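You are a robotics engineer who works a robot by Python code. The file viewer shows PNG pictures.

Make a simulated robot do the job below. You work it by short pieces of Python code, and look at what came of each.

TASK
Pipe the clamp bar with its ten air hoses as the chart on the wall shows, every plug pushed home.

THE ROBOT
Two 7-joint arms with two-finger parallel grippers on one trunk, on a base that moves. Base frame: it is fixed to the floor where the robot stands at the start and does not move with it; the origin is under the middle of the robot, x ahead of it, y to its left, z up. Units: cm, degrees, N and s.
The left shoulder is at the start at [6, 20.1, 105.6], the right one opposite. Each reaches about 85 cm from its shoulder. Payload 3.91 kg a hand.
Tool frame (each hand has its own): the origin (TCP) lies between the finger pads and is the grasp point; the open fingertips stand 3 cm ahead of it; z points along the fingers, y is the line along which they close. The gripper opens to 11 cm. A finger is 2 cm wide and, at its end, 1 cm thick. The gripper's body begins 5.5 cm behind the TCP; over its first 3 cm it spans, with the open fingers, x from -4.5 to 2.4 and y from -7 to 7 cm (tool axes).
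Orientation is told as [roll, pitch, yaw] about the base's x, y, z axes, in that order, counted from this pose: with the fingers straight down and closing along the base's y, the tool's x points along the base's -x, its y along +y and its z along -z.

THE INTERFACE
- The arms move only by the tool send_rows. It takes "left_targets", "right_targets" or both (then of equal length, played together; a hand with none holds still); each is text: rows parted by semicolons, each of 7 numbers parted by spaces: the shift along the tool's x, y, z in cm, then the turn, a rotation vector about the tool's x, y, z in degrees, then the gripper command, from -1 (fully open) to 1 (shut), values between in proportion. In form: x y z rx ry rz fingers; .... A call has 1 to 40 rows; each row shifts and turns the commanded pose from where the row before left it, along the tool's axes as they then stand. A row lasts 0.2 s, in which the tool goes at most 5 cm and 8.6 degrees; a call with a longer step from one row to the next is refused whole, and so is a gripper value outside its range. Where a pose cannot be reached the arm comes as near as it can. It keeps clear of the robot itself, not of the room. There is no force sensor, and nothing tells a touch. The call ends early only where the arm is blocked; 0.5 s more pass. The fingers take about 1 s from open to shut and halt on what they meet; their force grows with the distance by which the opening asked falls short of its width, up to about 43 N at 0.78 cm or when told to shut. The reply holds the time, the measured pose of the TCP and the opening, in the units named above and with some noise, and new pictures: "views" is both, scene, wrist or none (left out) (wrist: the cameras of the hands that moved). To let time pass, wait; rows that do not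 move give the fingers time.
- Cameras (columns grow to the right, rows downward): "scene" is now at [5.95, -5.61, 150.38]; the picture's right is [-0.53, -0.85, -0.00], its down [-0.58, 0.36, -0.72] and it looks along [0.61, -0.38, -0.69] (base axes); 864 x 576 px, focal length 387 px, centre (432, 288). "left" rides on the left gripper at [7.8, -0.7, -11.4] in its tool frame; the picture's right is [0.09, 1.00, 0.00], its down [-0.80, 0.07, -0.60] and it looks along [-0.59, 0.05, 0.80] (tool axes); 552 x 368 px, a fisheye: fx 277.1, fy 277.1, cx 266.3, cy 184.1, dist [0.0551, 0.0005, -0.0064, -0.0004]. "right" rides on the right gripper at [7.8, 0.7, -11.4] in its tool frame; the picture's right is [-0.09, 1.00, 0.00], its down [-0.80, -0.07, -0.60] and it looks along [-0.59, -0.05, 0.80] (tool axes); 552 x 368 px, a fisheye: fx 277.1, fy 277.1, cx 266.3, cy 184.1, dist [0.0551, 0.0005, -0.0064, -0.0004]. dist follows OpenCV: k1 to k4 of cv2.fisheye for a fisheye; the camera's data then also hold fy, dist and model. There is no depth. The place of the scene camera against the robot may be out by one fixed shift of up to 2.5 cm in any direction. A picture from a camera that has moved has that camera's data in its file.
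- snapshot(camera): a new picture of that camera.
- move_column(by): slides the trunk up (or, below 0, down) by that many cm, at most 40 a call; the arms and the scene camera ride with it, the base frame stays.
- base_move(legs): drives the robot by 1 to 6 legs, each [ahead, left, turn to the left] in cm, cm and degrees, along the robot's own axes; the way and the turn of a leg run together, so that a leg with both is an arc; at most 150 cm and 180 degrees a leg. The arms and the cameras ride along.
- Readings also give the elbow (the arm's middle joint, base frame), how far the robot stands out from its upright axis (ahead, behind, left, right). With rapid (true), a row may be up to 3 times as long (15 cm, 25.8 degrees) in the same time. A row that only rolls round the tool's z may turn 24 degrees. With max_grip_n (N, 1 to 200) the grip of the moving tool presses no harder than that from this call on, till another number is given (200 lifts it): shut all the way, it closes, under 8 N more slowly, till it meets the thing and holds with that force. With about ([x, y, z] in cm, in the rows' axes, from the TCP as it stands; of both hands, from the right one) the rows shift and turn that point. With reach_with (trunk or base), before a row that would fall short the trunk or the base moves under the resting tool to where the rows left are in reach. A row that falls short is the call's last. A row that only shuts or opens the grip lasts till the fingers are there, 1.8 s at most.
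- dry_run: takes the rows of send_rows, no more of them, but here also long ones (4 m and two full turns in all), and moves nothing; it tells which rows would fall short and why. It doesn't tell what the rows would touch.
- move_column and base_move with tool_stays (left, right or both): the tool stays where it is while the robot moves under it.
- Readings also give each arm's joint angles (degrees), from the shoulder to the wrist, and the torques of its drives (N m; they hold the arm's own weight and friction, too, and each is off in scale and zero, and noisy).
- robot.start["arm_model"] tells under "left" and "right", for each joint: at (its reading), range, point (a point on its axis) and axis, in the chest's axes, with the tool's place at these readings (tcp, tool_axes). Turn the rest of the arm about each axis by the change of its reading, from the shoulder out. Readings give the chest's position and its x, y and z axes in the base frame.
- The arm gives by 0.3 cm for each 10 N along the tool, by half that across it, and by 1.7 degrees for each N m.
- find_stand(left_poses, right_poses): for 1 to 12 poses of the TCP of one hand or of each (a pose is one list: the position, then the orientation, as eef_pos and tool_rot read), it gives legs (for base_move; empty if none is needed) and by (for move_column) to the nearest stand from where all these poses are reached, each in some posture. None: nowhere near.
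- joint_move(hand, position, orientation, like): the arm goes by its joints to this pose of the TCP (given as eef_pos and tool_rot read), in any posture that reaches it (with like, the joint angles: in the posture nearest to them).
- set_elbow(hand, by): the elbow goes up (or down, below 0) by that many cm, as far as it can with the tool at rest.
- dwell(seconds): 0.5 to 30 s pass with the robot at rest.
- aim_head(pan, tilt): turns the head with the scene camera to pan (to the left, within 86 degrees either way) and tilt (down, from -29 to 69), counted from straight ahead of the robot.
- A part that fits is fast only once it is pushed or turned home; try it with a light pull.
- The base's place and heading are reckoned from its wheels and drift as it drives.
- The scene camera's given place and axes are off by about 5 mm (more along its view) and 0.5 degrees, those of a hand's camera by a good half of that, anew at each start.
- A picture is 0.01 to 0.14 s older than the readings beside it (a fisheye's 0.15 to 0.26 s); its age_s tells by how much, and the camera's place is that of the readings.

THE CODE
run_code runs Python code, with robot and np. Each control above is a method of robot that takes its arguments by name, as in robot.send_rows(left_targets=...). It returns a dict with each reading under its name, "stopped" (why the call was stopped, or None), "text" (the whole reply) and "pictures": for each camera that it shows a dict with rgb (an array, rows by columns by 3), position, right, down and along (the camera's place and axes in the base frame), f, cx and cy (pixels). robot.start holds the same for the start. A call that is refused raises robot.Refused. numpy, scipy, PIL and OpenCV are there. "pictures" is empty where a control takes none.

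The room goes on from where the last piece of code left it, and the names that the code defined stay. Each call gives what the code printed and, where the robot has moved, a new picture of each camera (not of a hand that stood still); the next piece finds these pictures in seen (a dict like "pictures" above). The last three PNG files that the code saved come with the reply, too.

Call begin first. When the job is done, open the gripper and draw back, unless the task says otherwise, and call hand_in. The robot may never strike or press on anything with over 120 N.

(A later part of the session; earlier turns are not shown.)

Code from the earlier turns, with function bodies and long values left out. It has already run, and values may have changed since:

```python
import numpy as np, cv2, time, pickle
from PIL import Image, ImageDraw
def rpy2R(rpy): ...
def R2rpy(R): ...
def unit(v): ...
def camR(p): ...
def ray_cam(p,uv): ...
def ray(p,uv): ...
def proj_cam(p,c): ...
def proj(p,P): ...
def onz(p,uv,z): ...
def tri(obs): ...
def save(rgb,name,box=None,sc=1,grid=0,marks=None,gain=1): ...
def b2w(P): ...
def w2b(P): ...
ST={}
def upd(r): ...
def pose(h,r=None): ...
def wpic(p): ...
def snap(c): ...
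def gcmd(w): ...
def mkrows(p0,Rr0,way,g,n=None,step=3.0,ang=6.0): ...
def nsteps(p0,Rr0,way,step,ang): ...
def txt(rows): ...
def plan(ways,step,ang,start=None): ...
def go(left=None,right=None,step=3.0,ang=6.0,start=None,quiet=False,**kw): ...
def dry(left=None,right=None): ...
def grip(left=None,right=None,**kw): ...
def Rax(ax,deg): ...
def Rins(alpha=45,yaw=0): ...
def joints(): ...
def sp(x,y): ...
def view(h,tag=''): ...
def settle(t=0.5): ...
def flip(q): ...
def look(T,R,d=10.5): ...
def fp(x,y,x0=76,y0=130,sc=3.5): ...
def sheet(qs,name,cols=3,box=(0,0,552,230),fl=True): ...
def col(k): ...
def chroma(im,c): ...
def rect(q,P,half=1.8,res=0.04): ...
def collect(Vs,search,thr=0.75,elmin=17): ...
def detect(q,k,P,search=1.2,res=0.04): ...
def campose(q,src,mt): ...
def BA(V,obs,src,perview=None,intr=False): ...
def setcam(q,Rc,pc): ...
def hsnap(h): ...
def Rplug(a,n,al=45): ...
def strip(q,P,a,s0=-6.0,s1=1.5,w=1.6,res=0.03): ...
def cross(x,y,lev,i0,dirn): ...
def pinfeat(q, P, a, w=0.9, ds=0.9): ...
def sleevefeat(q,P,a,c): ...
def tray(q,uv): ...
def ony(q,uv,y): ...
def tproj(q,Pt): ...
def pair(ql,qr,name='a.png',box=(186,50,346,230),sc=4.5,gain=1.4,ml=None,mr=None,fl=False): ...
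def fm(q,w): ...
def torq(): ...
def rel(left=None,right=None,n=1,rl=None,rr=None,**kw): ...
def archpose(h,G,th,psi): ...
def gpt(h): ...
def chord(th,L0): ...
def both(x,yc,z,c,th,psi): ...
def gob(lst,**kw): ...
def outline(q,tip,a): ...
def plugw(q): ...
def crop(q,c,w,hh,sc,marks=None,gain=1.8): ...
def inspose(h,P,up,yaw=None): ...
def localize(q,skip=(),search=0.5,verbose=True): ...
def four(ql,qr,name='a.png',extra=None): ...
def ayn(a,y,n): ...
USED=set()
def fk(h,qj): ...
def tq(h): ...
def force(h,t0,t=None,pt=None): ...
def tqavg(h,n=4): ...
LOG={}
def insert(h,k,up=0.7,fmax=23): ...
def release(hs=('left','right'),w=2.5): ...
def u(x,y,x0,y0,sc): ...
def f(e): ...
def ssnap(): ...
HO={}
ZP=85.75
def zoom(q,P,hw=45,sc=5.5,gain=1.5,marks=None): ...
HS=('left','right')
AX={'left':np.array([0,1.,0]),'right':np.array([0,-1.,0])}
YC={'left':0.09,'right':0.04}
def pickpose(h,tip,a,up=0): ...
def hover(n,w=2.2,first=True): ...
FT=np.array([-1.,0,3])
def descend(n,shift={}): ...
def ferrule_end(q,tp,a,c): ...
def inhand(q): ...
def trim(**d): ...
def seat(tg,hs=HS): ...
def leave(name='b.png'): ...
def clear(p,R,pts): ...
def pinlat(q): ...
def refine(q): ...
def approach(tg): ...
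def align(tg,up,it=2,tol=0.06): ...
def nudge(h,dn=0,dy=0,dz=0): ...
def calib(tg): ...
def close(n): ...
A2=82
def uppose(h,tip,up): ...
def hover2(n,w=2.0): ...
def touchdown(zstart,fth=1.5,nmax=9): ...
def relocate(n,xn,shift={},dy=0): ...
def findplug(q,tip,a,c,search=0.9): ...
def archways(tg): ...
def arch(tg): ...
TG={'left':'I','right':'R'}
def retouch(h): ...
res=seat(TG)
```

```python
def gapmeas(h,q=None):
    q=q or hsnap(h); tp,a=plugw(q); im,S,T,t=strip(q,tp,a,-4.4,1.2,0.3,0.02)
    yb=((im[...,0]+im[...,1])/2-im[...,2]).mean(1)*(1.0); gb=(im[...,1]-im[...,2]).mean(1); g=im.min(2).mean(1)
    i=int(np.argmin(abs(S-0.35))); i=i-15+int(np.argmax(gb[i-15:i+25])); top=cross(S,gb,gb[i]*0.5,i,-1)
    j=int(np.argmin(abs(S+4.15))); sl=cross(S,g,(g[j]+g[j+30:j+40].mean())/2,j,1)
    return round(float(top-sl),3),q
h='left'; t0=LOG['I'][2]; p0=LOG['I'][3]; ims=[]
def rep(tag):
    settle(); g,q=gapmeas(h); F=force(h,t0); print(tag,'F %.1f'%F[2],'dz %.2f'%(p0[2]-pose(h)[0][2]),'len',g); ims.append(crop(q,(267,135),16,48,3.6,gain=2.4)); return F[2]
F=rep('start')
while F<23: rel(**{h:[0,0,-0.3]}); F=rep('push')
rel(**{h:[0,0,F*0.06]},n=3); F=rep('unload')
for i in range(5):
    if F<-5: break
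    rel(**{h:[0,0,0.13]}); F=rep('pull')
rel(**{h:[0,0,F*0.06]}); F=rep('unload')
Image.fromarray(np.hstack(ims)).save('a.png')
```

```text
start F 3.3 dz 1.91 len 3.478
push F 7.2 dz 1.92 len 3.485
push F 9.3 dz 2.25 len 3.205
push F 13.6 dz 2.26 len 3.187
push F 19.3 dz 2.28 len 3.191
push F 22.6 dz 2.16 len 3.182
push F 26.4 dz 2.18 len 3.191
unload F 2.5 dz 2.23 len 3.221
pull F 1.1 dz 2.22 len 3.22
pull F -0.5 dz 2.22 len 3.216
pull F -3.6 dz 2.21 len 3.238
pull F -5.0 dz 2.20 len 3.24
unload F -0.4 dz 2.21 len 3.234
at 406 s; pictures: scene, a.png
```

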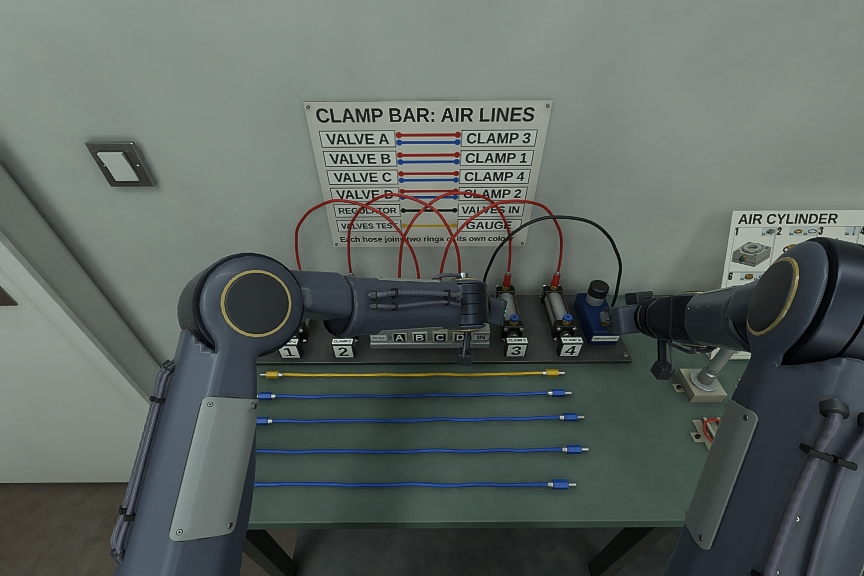

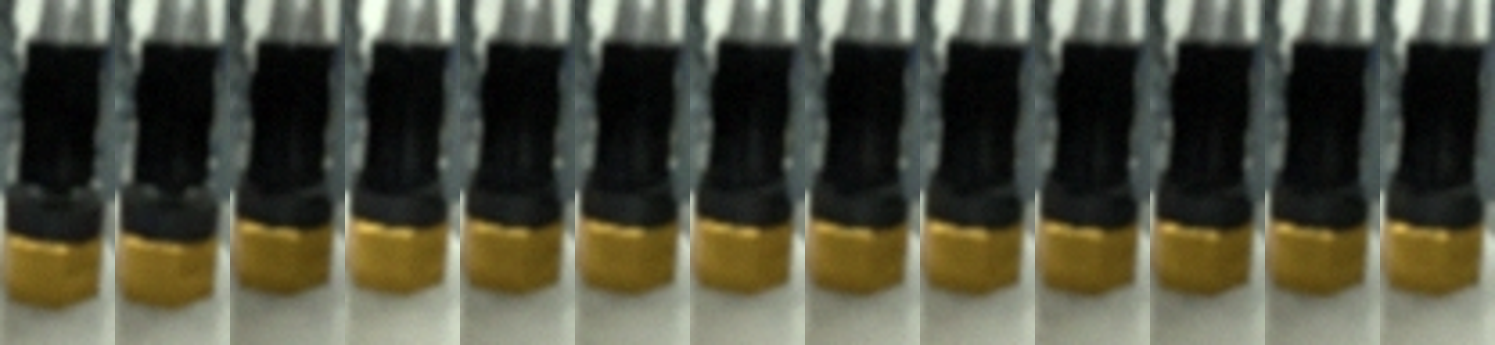

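```python
USED.add('I')
def edges(im):
    im=im.astype(np.float32)[:,70:100]; gb=(im[...,1]-im[...,2]).mean(1); g=im.min(2).mean(1); r=np.arange(len(g)).astype(float)
    i=215+int(np.argmax(gb[215:270])); top=cross(r,gb,gb[i]*0.5,i,-1)
    sl=cross(r,g,(g[5]+g[60:70].mean())/2,5,1); return (top-sl)/3.6/277*16.0
for k in LOG:
    ims=LOG[k][1]; print(k,'pushed %.3f pulled %.3f diff %.3f'%(edges(ims[2]),edges(ims[3]),edges(ims[3])-edges(ims[2])))
print(gapmeas('right')[0])
```

```text
3r pushed 3.110 pulled 3.192 diff 0.083
2r pushed 2.945 pulled 3.030 diff 0.085
Dr pushed 3.121 pulled 3.184 diff 0.062
Cr pushed 3.042 pulled 3.044 diff 0.001
4r pushed 3.096 pulled 3.128 diff 0.032
1r pushed 2.953 pulled 3.003 diff 0.050
Br pushed 3.119 pulled 3.173 diff 0.054
I pushed 2.997 pulled 3.221 diff 0.224
R pushed 3.093 pulled 3.135 diff 0.042
3.204
at 406 s; pictures: none, as the robot has not moved
```

```python
def press(h,t0,f=17):
    F=force(h,t0)[2]
    for i in range(6):
        if F>f-2: break
        rel(**{h:[0,0,-min(0.5,max(0.12,(f-F)*0.055))]}); F=force(h,t0)[2]
    settle(); g1=gapmeas(h)[0]; F=force(h,t0)[2]
    rel(**{h:[0,0,(F-1.5)*0.058]},n=3); settle(); g2=gapmeas(h)[0]
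    print(h,'final push %.0f N len %.3f -> rest %.1f N len %.3f'%(F,g1,force(h,t0)[2],g2)); return g2
def insert(h,k,up=0.7,fmax=21):
    t0=tqavg(h,1); p0=pose(h)[0]; cz=0; log=[]; ims=[]
    def shot():
        g,q=gapmeas(h); ims.append(crop(q,(267,135),22,48,3.6,gain=2.2)); return g
    def step(d,n=1):
        nonlocal cz
        rel(**{h:[0,0,-d]},n=n); cz+=d; F=force(h,t0); dz=p0[2]-pose(h)[0][2]
        log.append('%.1f:%.2f/%.0f'%(cz,dz,F[2])); return F,dz
    ims.append(crop(hsnap(h),(267,135),22,48,3.6,gain=2.2)); ok=False
    step(up-0.2,2)
    while cz<up+3.6:
        F,dz=step(0.25)
        if abs(cz-up-0.55)<0.01: ims.append(crop(hsnap(h),(267,135),22,48,3.6,gain=2.2))
        if dz<up+0.5 and F[2]>7.5: print(h,k,'NOT ENTERING',F); break
        if np.linalg.norm(F[:2])>13: print(h,k,'SIDE FORCE',F); break
        if F[2]>fmax: ok=True; break
    settle(); Fm=force(h,t0); dzm=p0[2]-pose(h)[0][2]
    if ok and dzm>up+1.25:
        g1=shot(); F,dz=step(-(Fm[2]-2)*0.058,3)
        for i in range(7):
            if F[2]<-3: break
            F,dz=step(-0.13)
        settle(); g2=shot(); Fp=force(h,t0)
        g3=press(h,t0); shot()
        ok=abs(g2-g1)<0.12 and abs(g3-g1)<0.07
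        print(h,k,'push %.0f N depth %.2f len %.3f; pull %.1f N len %.3f'%(Fm[2],dzm-up,g1,Fp[2],g2),'lat',Fm[:2],'OK' if ok else 'DOUBT')
        if ok: USED.add(k)
    else:
        ims.append(crop(hsnap(h),(267,135),22,48,3.6,gain=2.2))
        ok=False; print(h,k,'not seated',Fm,dzm-up)
        step(-max(0,Fm[2])*0.055,2)
    print(' '.join(log)); LOG[k]=(log,ims,t0,p0,cz); return ok
press('left',LOG['I'][2]); press('right',LOG['R'][2]); calib(TG)
leave(); save(ssnap(),'c.png',(170,150,690,520),2.6)
hover2('y')
```

```text
left final push 16 N len 3.204 -> rest 2.7 N len 3.212
right final push 16 N len 3.194 -> rest 1.3 N len 3.202
left loc [-0.01 -0.1   0.05  0.02 -0.01 -0.  ] {'Db': 0.1, 'Cb': 0.2, 'Bb': 0.1}
left port in tool a,y,n [ 2.71  0.09 -2.19] model tip [ 4.16  0.07 -2.26]
no ports
right port in tool a,y,n [ 2.68 -0.02 -2.22] model tip [ 4.17  0.03 -2.2 ]
every row is in reach
left at [61.58 31.77 90.82] err [-0.03 -0.09  0.01] rot err [-0.2  -0.1   0.09] open 2.05
right at [ 61.86 -23.12  90.89] err [-0.01  0.11  0.08] rot err [ 0.1  -0.2   0.03] open 2.03
left prior [61.68 34.77 85.75] sleeve [61.95 34.8  85.75] 0.94 pin [61.82 34.84 85.75]
right prior [ 61.83 -26.14  85.75] sleeve [ 61.95 -26.08  85.75] 0.96 pin [ 61.84 -26.11  85.75]
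left [23.8, 44.2, 29.6, 84.4, -53.9, 66.7, -64.1] elbow [ 35.18  39.7  125.45]
right [-24.2, 48.7, -39.6, 84.8, 0.9, 51.6, -94.4] elbow [ 37.24 -15.65 129.85]
at 426 s; pictures: scene, right, left, b.png, c.png, a.png
```

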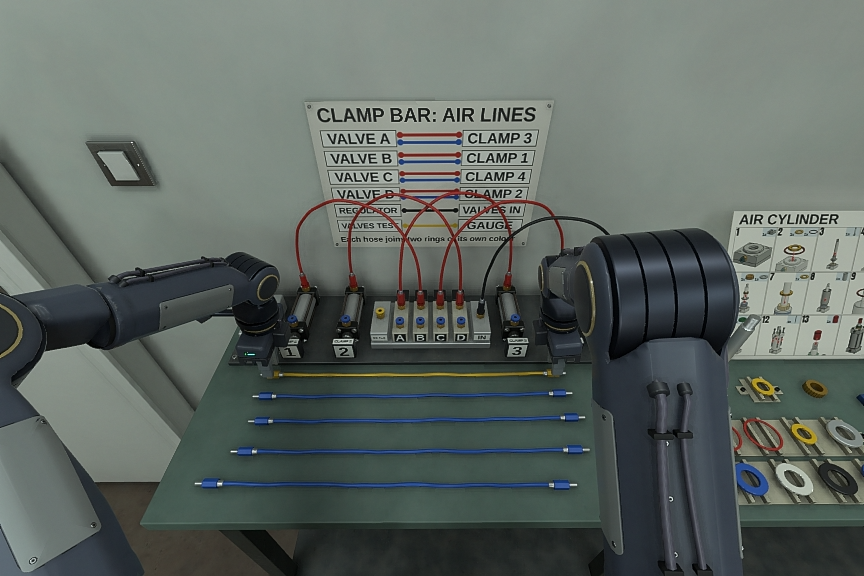

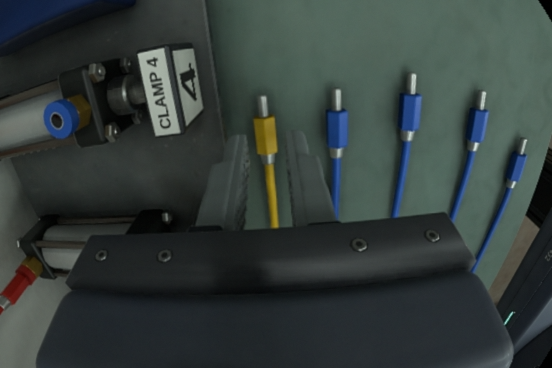

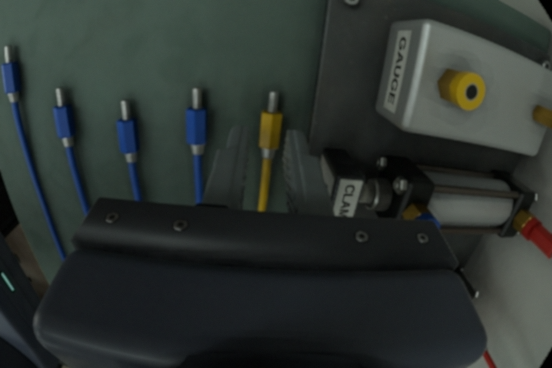

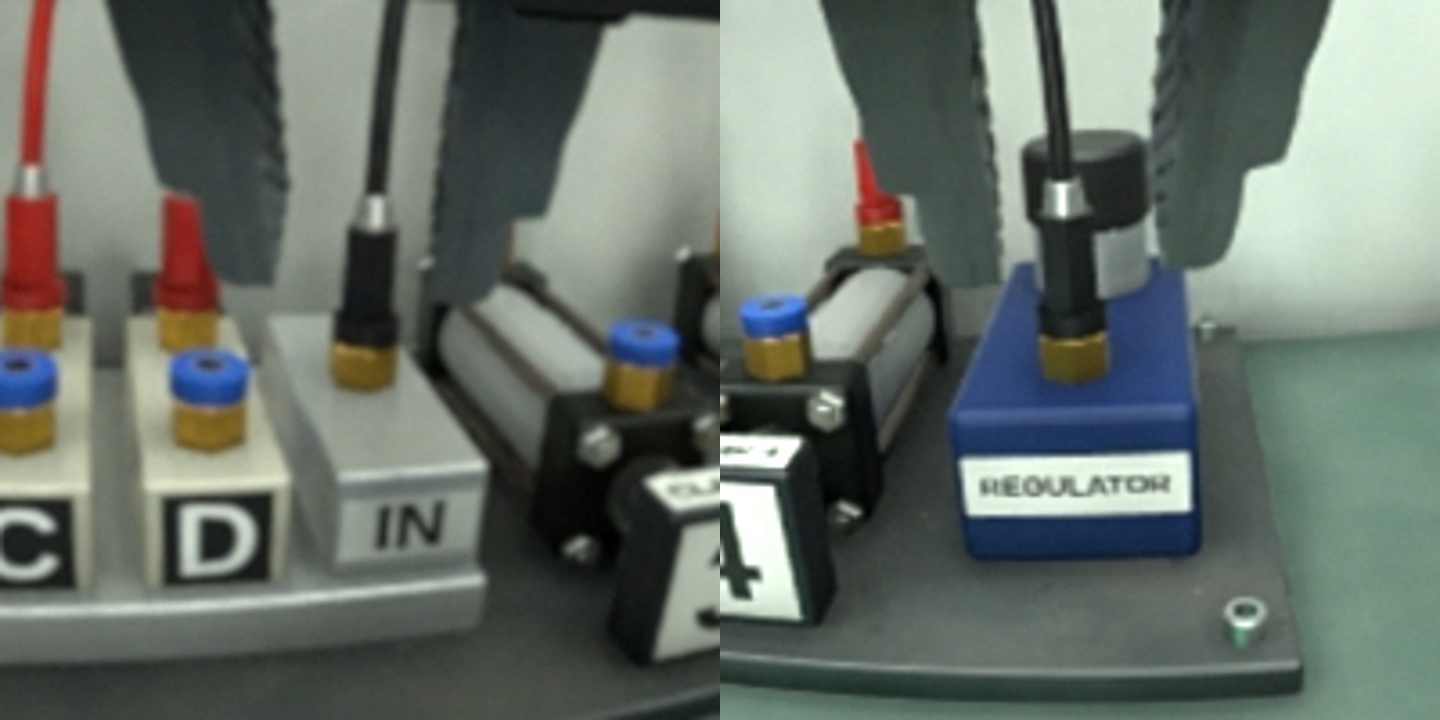

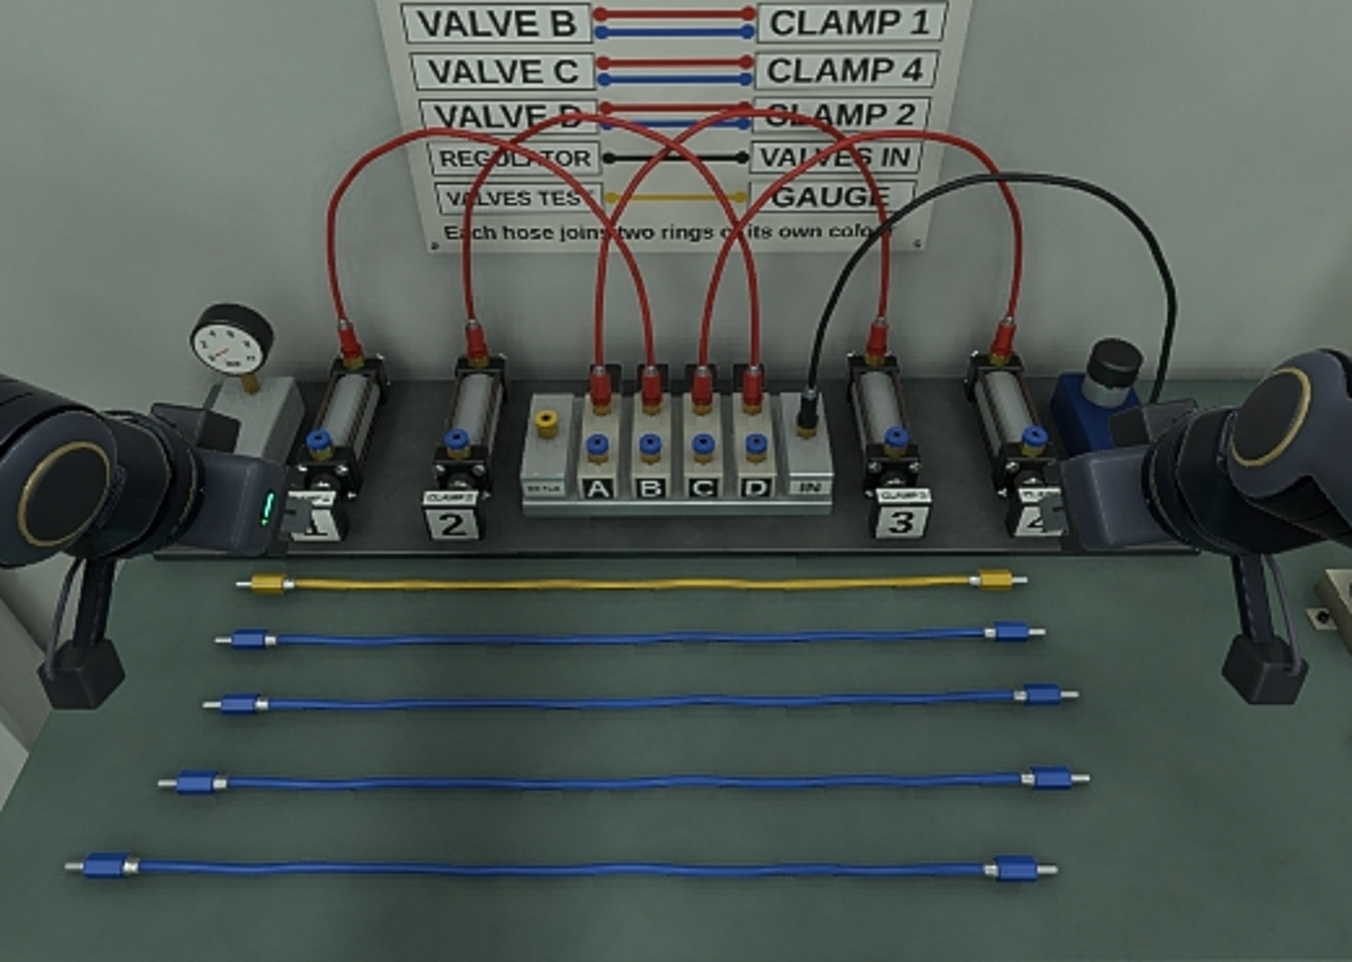

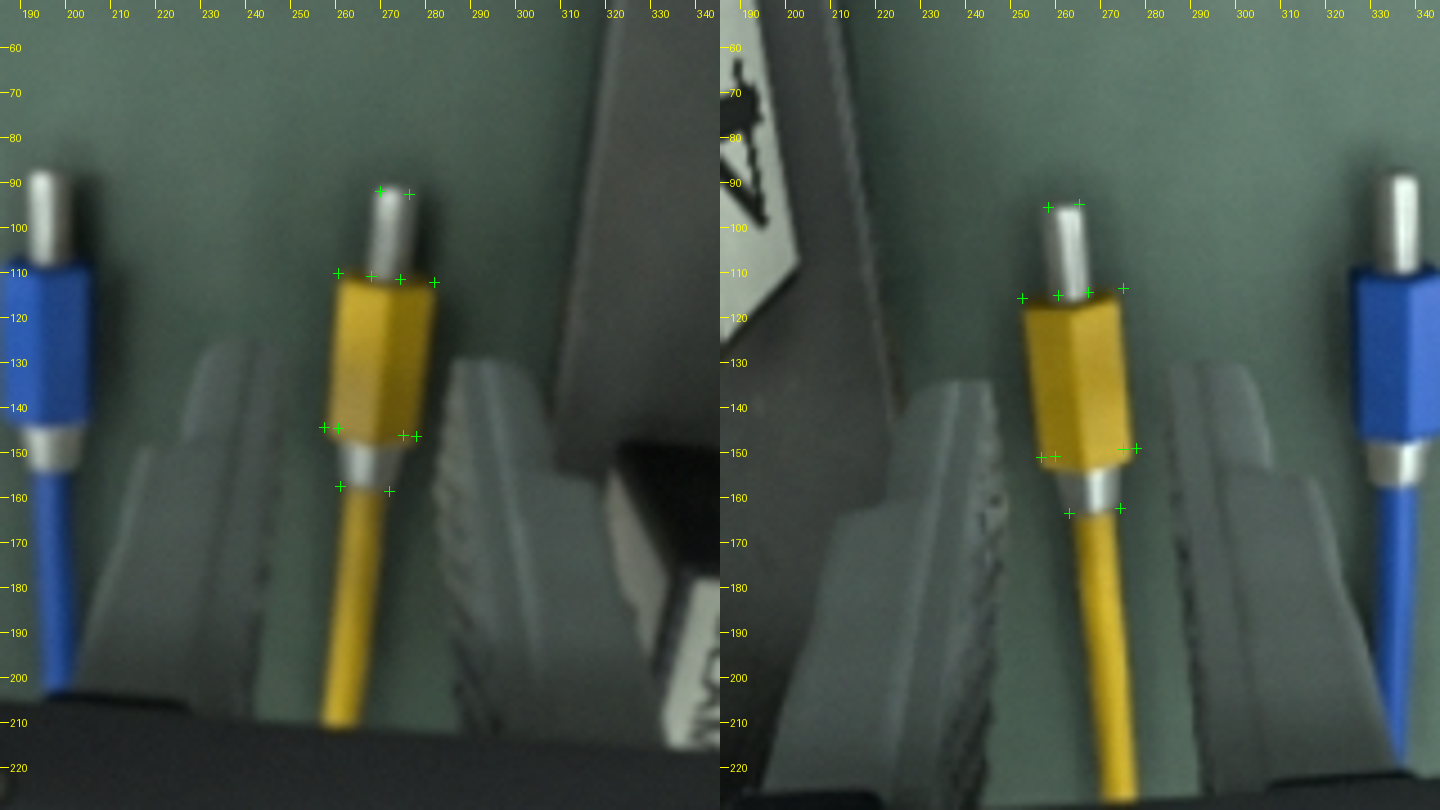

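```python
def uppose(h,tip,up):
    R=Rplug(AX[h],[0,0,1],A2); c=np.array([tip[0],tip[1],85.08+up])-2.5*AX[h]
    pt=np.array([0,YC[h],3.0]); p=c-R@pt; p[2]=85.08+0.03+up-(R@FT)[2]
    return p,R
print(relocate('y',48.95,{},dy=-5.5))
hover('y',2.0)
```

```text
left at [62.   31.91 88.69] err [ 0.18  0.05 -0.23] rot err [ 0.2  -0.1   0.09] open 2.05
right at [ 62.11 -23.24  89.06] err [ 0.18 -0.01  0.14] rot err [-0.   -0.1  -0.09] open 2.03
left at [61.66 31.98 88.57] err [-0.15  0.12  0.25] rot err [ 0.4  -0.1   0.09] open 2.05
right at [ 61.89 -23.2   88.35] err [-0.05  0.03  0.03] rot err [-0.   -0.1  -0.09] open 2.03
(1.25, 1.35)
False
left at [61.55 30.48 90.25] err [-0.06 -0.18 -0.18] rot err [ 0.    0.21 -0.19] open 2.03
right at [ 61.9  -22.06  90.44] err [ 0.03 -0.04  0.01] rot err [-0.    0.28  0.02] open 2.03
left prior [61.68 34.77 85.75] sleeve [61.8  34.68 85.75] 0.95 pin [61.66 34.57 85.75]
right prior [ 61.83 -26.14  85.75] sleeve [ 61.74 -26.26  85.75] 0.94 pin [ 61.65 -26.19  85.75]
left [3.0, 53.8, 15.2, 85.1, -77.2, 84.2, -41.0] elbow [ 41.12  30.61 123.66]
right [-42.9, 70.9, -55.8, 82.2, -14.7, 56.3, -70.9] elbow [ 36.87  -1.42 123.54]
at 434 s; pictures: scene, right, left, b.png, a.png
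```

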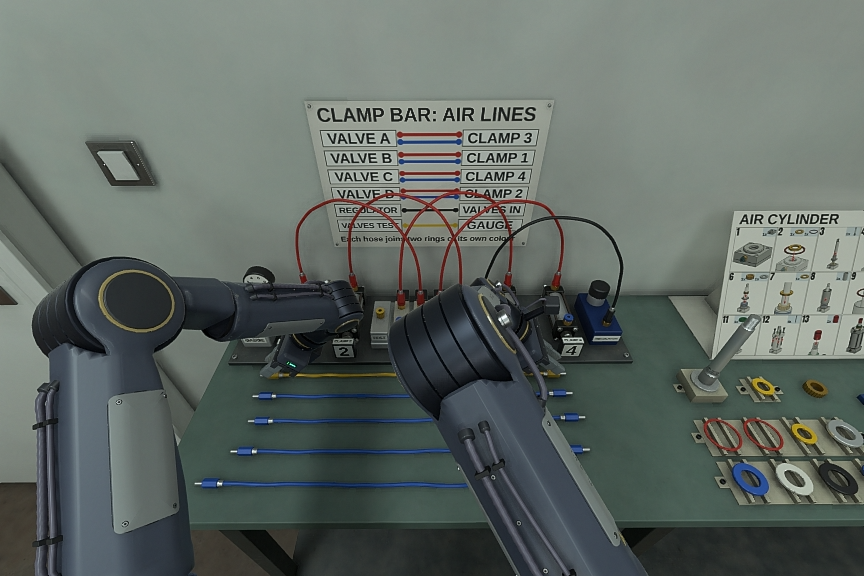

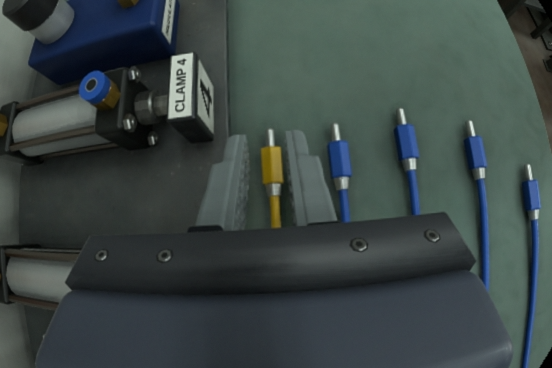

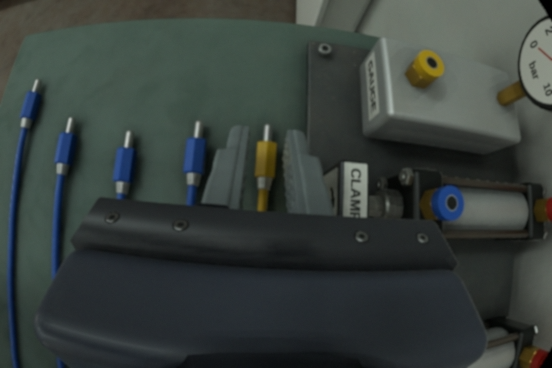

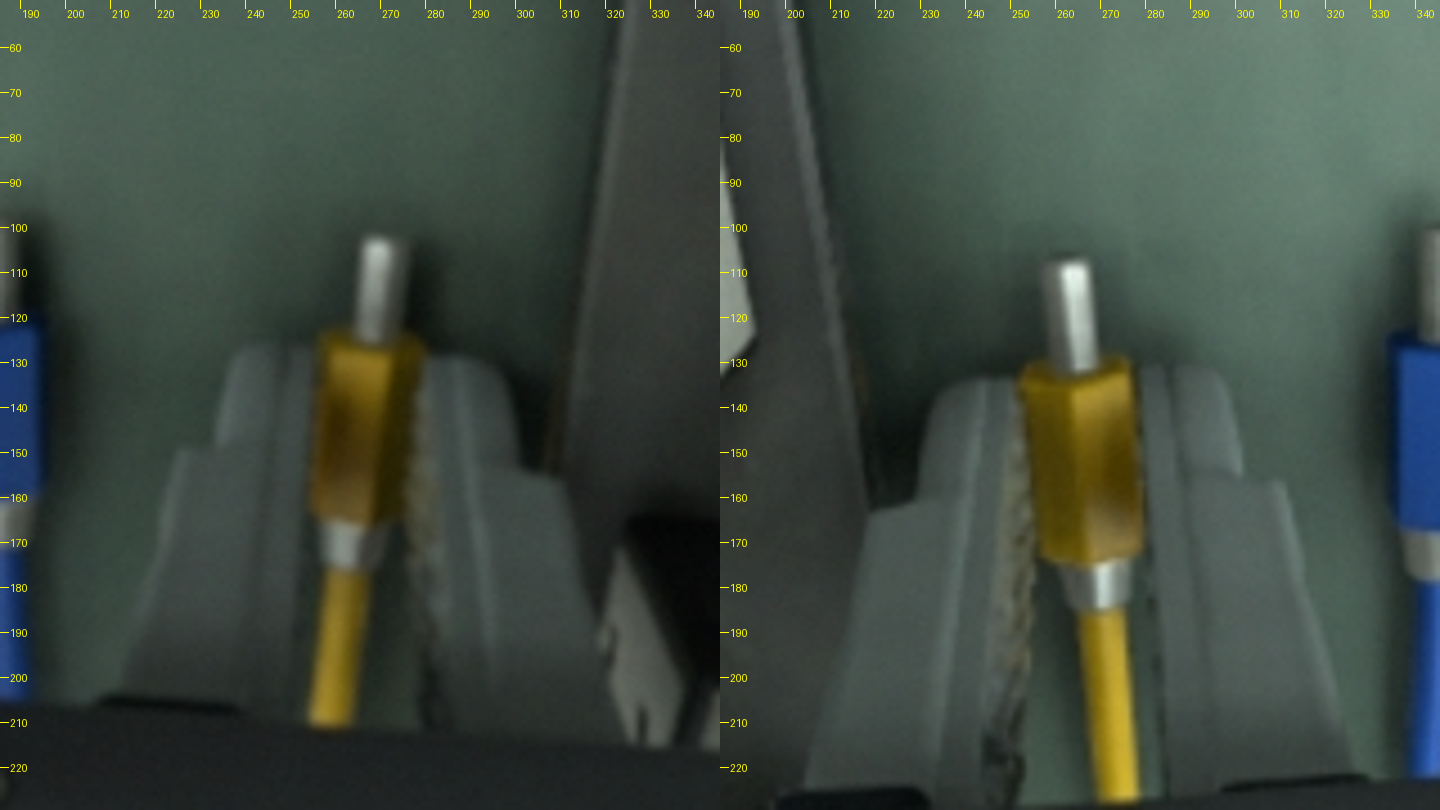

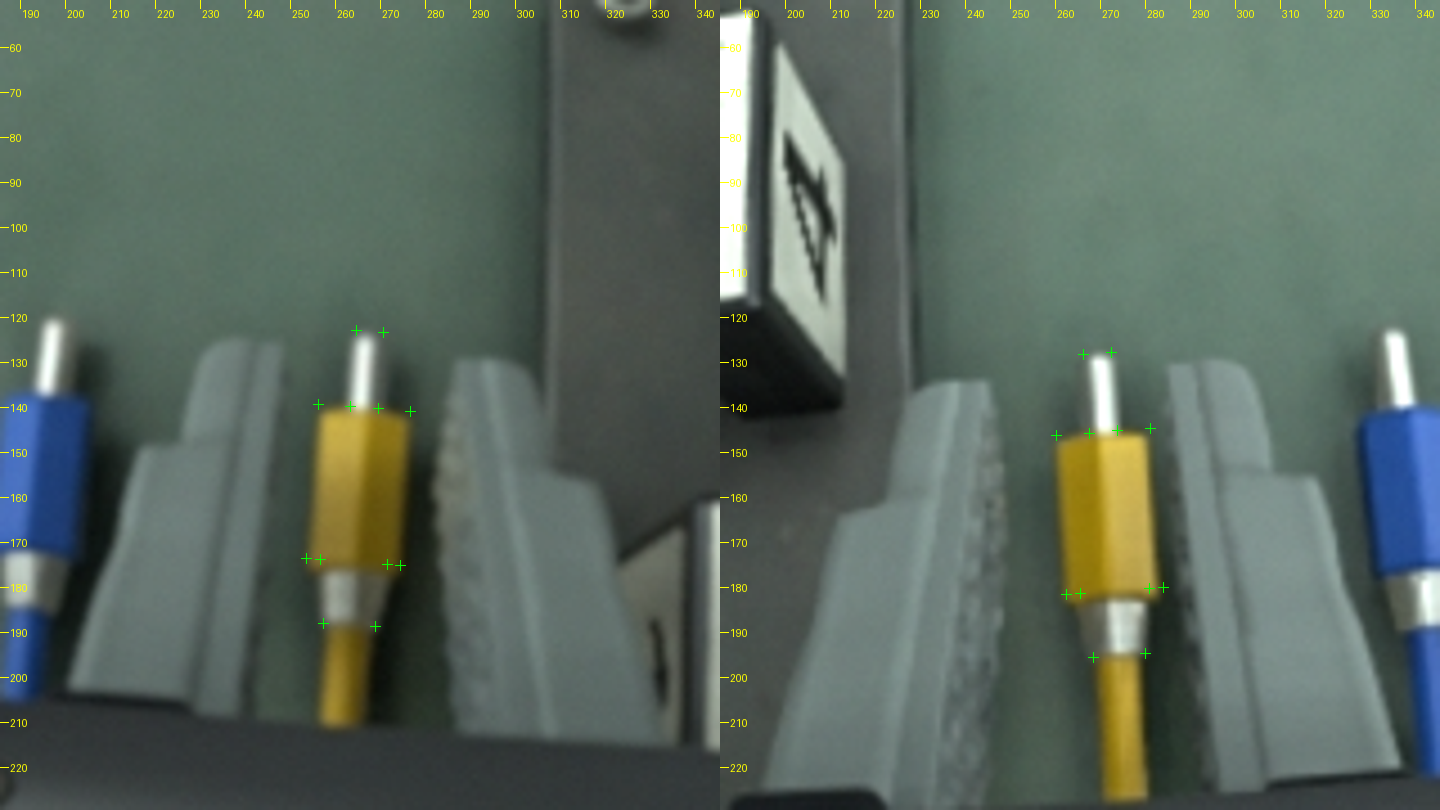

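```python
print(torq())
go(**{h:[(pose(h)[0]+[0,0,3],pose(h)[1]),(pose(h)[0]+[-6,0,10],pose(h)[1])] for h in HS},step=1.5)
hover2('y')
```

```text
(array([ -5.81, -15.45,   2.83,  -3.61,  -0.45,   0.68,  -0.01]), array([ -5.46, -15.26,  -4.04,  -3.67,  -0.71,   0.36,  -0.08]))
left at [ 55.64  30.52 100.39] err [0.07 0.04 0.12] rot err [-0.1  -0.07  0.03] open 2.03
right at [ 55.99 -21.97 100.41] err [ 0.07  0.07 -0.07] rot err [ 0.1  -0.14  0.04] open 2.03
every row is in reach
left at [61.57 31.96 90.75] err [-0.04  0.1   0.03] rot err [0.1  0.2  0.13] open 2.03
right at [ 61.86 -23.01  90.67] err [-0.01  0.22 -0.05] rot err [-0.2 -0.   0.3] open 2.03
left prior [61.68 34.77 85.75] sleeve [61.83 34.71 85.75] 0.93 pin [61.73 34.74 85.75]
right prior [ 61.83 -26.14  85.75] sleeve [ 61.71 -26.2   85.75] 0.96 pin [ 61.6  -26.2   85.75]
left [20.8, 43.4, 24.3, 84.1, -50.8, 64.9, -66.0] elbow [ 35.7   38.31 125.75]
right [-26.1, 50.5, -43.5, 84.6, 5.2, 51.6, -97.6] elbow [ 37.3  -14.66 129.75]
at 440 s; pictures: scene, right, left, a.png
```

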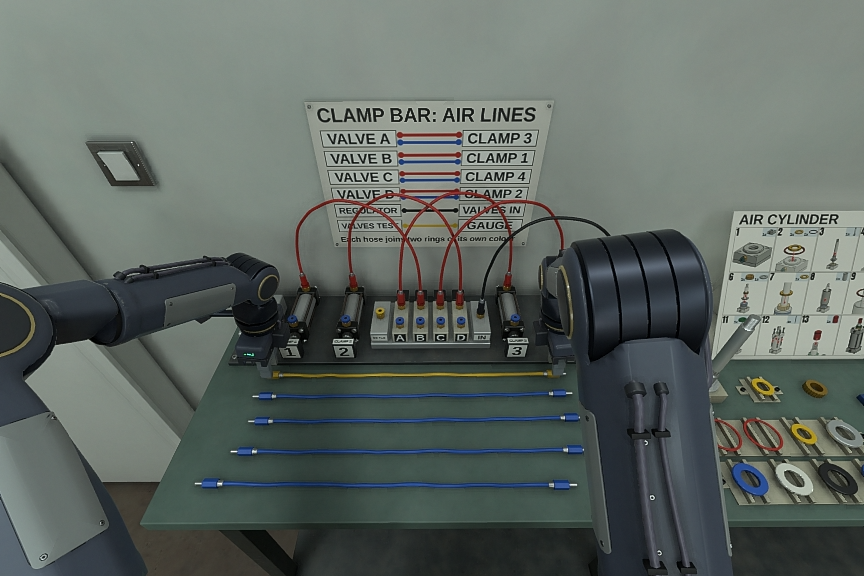

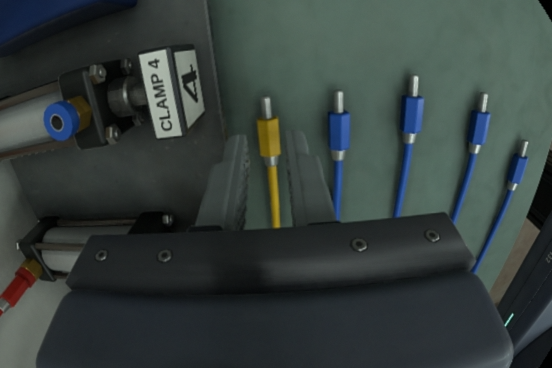

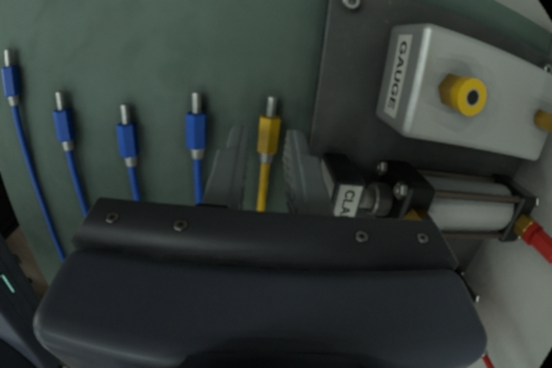

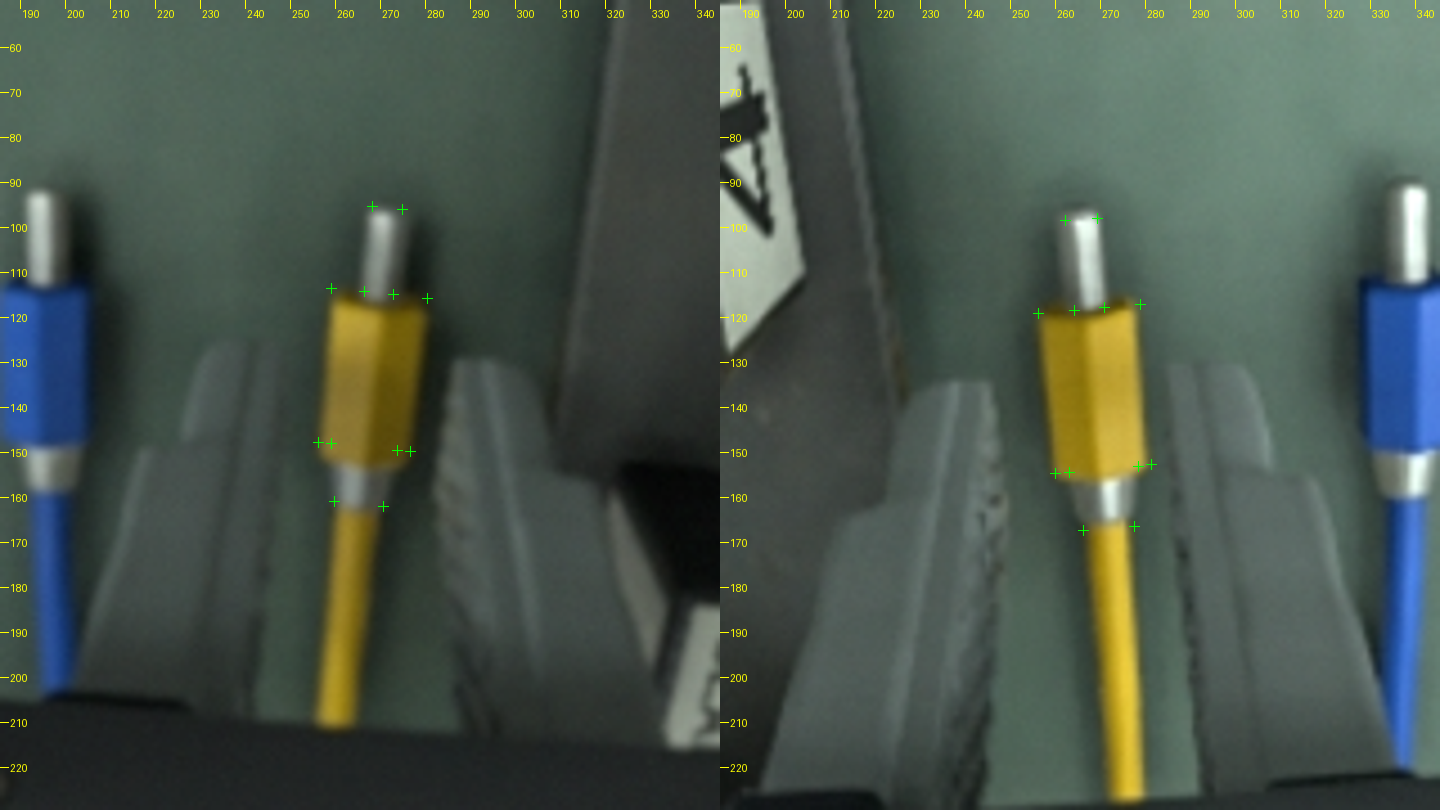

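```python
def relocate(n,xn,dy=0):
    H=HO[n]
    go(**{h:uppose(h,H[h+'_m'],0.6) for h in HS},step=1); settle()
    touchdown({h:88.3 for h in HS},fth=2.5,nmax=4)
    print(grip(left=0,right=0),[pose(h)[0][2] for h in HS]); settle(); pair(hsnap('left'),hsnap('right'),'b.png')
    if not all(1.12<ST[h+'_opening']<1.45 for h in HS): return False
    P={h:pose(h) for h in HS}
    def at(h,x,up,sl,dy): 
        p,R=P[h]; return (np.array([p[0] if x is None else x,p[1]+dy,p[2]+up])-sl*AX[h],R)
    go(**{h:[at(h,None,3,0.12,0),at(h,None,8,0.25,0)] for h in HS},step=1.5,quiet=True); settle(); save(ssnap(),'c.png',(170,250,690,520),2.6)
    print(ST['left_opening'],ST['right_opening'])
    go(**{h:[at(h,xn,8,0.25,dy),at(h,xn,3,0.15,dy),at(h,xn,0.6,0.05,dy),at(h,xn,0.08,0.05,dy)] for h in HS},step=1.2); settle()
    grip(left=2.1,right=2.1); settle()
    go(**{h:[at(h,xn,3,0.03,dy),at(h,xn,9,0.03,dy)] for h in HS},step=1.5,quiet=True); settle()
    for h in HS: H[h]=np.array([xn,H[h][1]+dy,ZP])
    return True
ok=relocate('y',48.9,dy=-5.5); print(ok)
```

```text
left at [61.76 31.83 88.75] err [ 0.05 -0.02 -0.07] rot err [-0.    0.2   0.13] open 2.03
right at [ 61.6  -23.12  88.85] err [-0.09  0.11  0.03] rot err [ 0.3 -0.  -0.4] open 2.03
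left touch 2.8 z 88.13
(1.35, 1.35) [np.float64(88.11999999999999), np.float64(88.09999999999998)]
1.35 1.35
left at [48.86 26.46 88.31] err [-0.04  0.03  0.03] rot err [-0.1 -0.  -0. ] open 1.35
right at [ 48.86 -28.7   88.32] err [-0.04 -0.09  0.14] rot err [ 0.1   0.1  -0.01] open 1.35
True
at 458 s; pictures: scene, right, left, b.png, c.png
```

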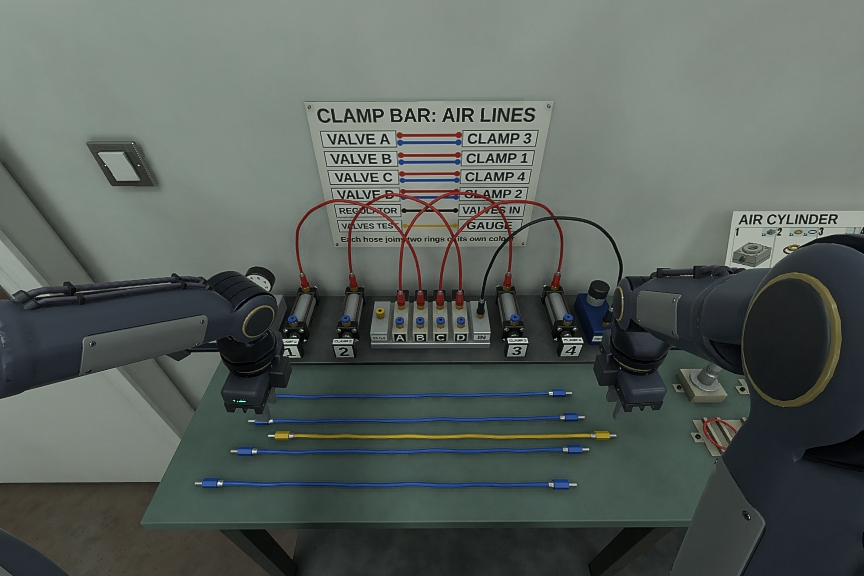

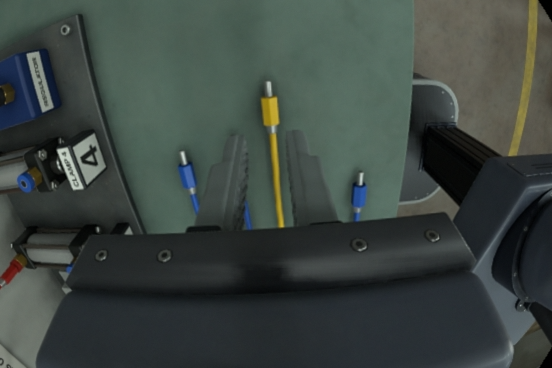

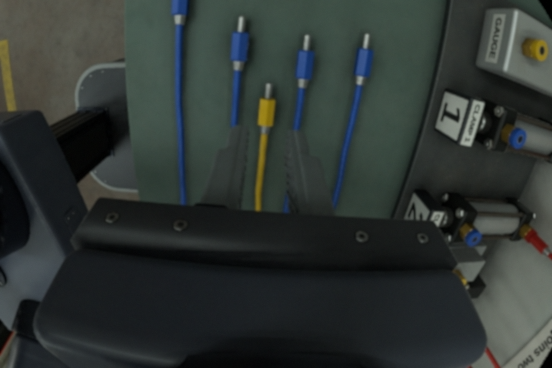

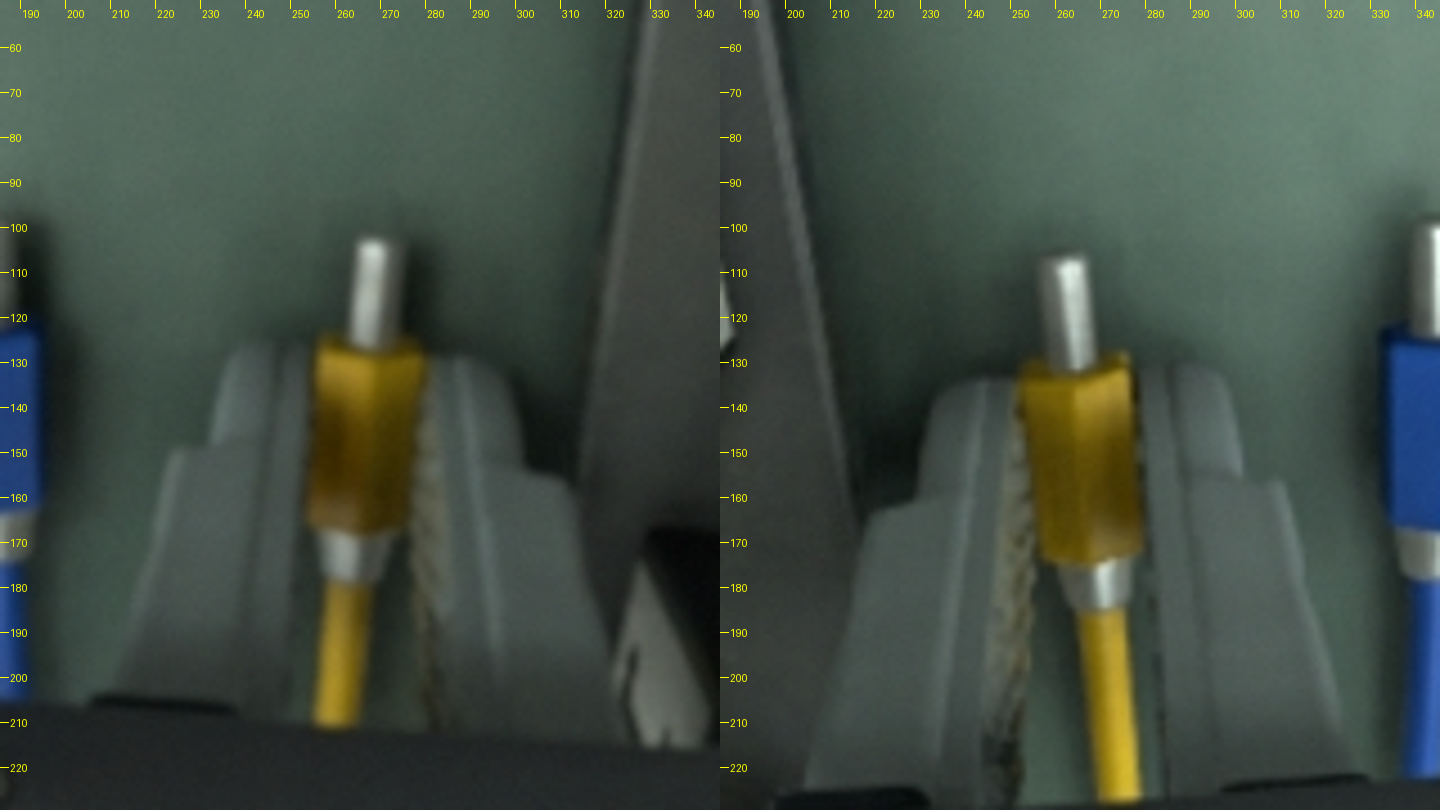

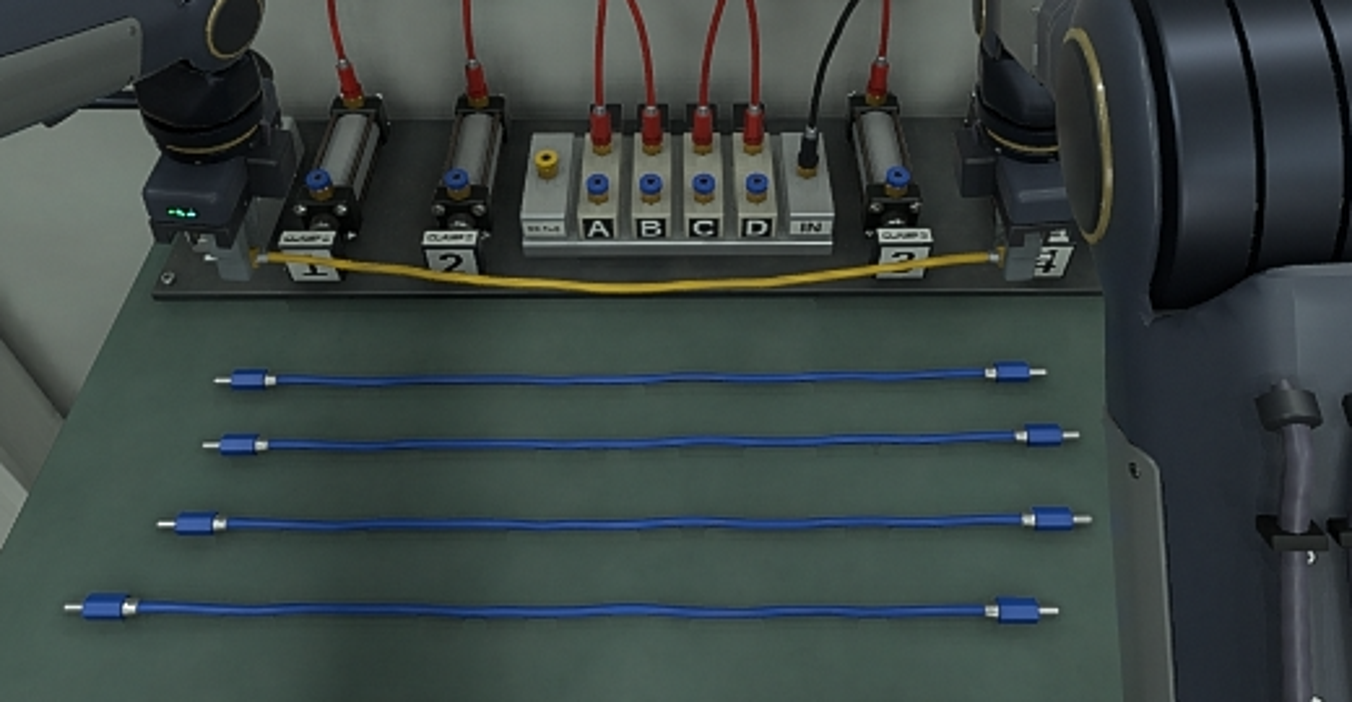

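```python
def descend(n,shift={}):
    H=HO[n]
    go(**{h:pickpose(h,H[h+'_m'],AX[h],0.8) for h in HS},step=1.0,quiet=True); settle()
    d={}
    for h in HS:
        q=hsnap(h); t,s=findplug(q,H[h+'_m'],AX[h],H['c'],0.5); uv,_=pinfeat(q,t,AX[h],w=0.55,ds=0.3); X=onz(q,uv,ZP); t[0]=(t[0]+X[0])/2
        d[h]=pickpose(h,t,AX[h],0.8)[0]-q['tcp']; d[h][0]+=shift.get(h,0); d[h][2]=0; print(h,'corr',d[h],round(s,2))
    rel(**d); settle()
    ok=touchdown({h:88.15 for h in HS},fth=2.2,nmax=10)
    print({h:round(pose(h)[0][2],2) for h in HS})
    return ok and all(pose(h)[0][2]<88.15 for h in HS)
hover('y',2.0)
```

```text
left at [48.81 25.25 90.52] err [-0.02  0.09  0.09] rot err [ 0.1  -0.14  0.06] open 2.02
right at [ 48.91 -27.51  90.26] err [-0.03  0.01 -0.17] rot err [-0.1   0.14  0.16] open 2.05
left prior [48.9  29.27 85.75] sleeve [49.02 29.48 85.75] 0.95 pin [48.89 29.36 85.75]
right prior [ 48.9  -31.64  85.75] sleeve [ 48.78 -31.82  85.75] 0.96 pin [ 48.73 -31.71  85.75]
left [-1.9, 46.6, 19.5, 111.4, -72.5, 85.2, -19.0] elbow [ 38.31  29.7  127.88]
right [-53.4, 63.8, -63.0, 114.7, -19.6, 35.7, -66.5] elbow [ 32.11  -0.09 128.27]
at 462 s; pictures: scene, right, left, a.png
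```

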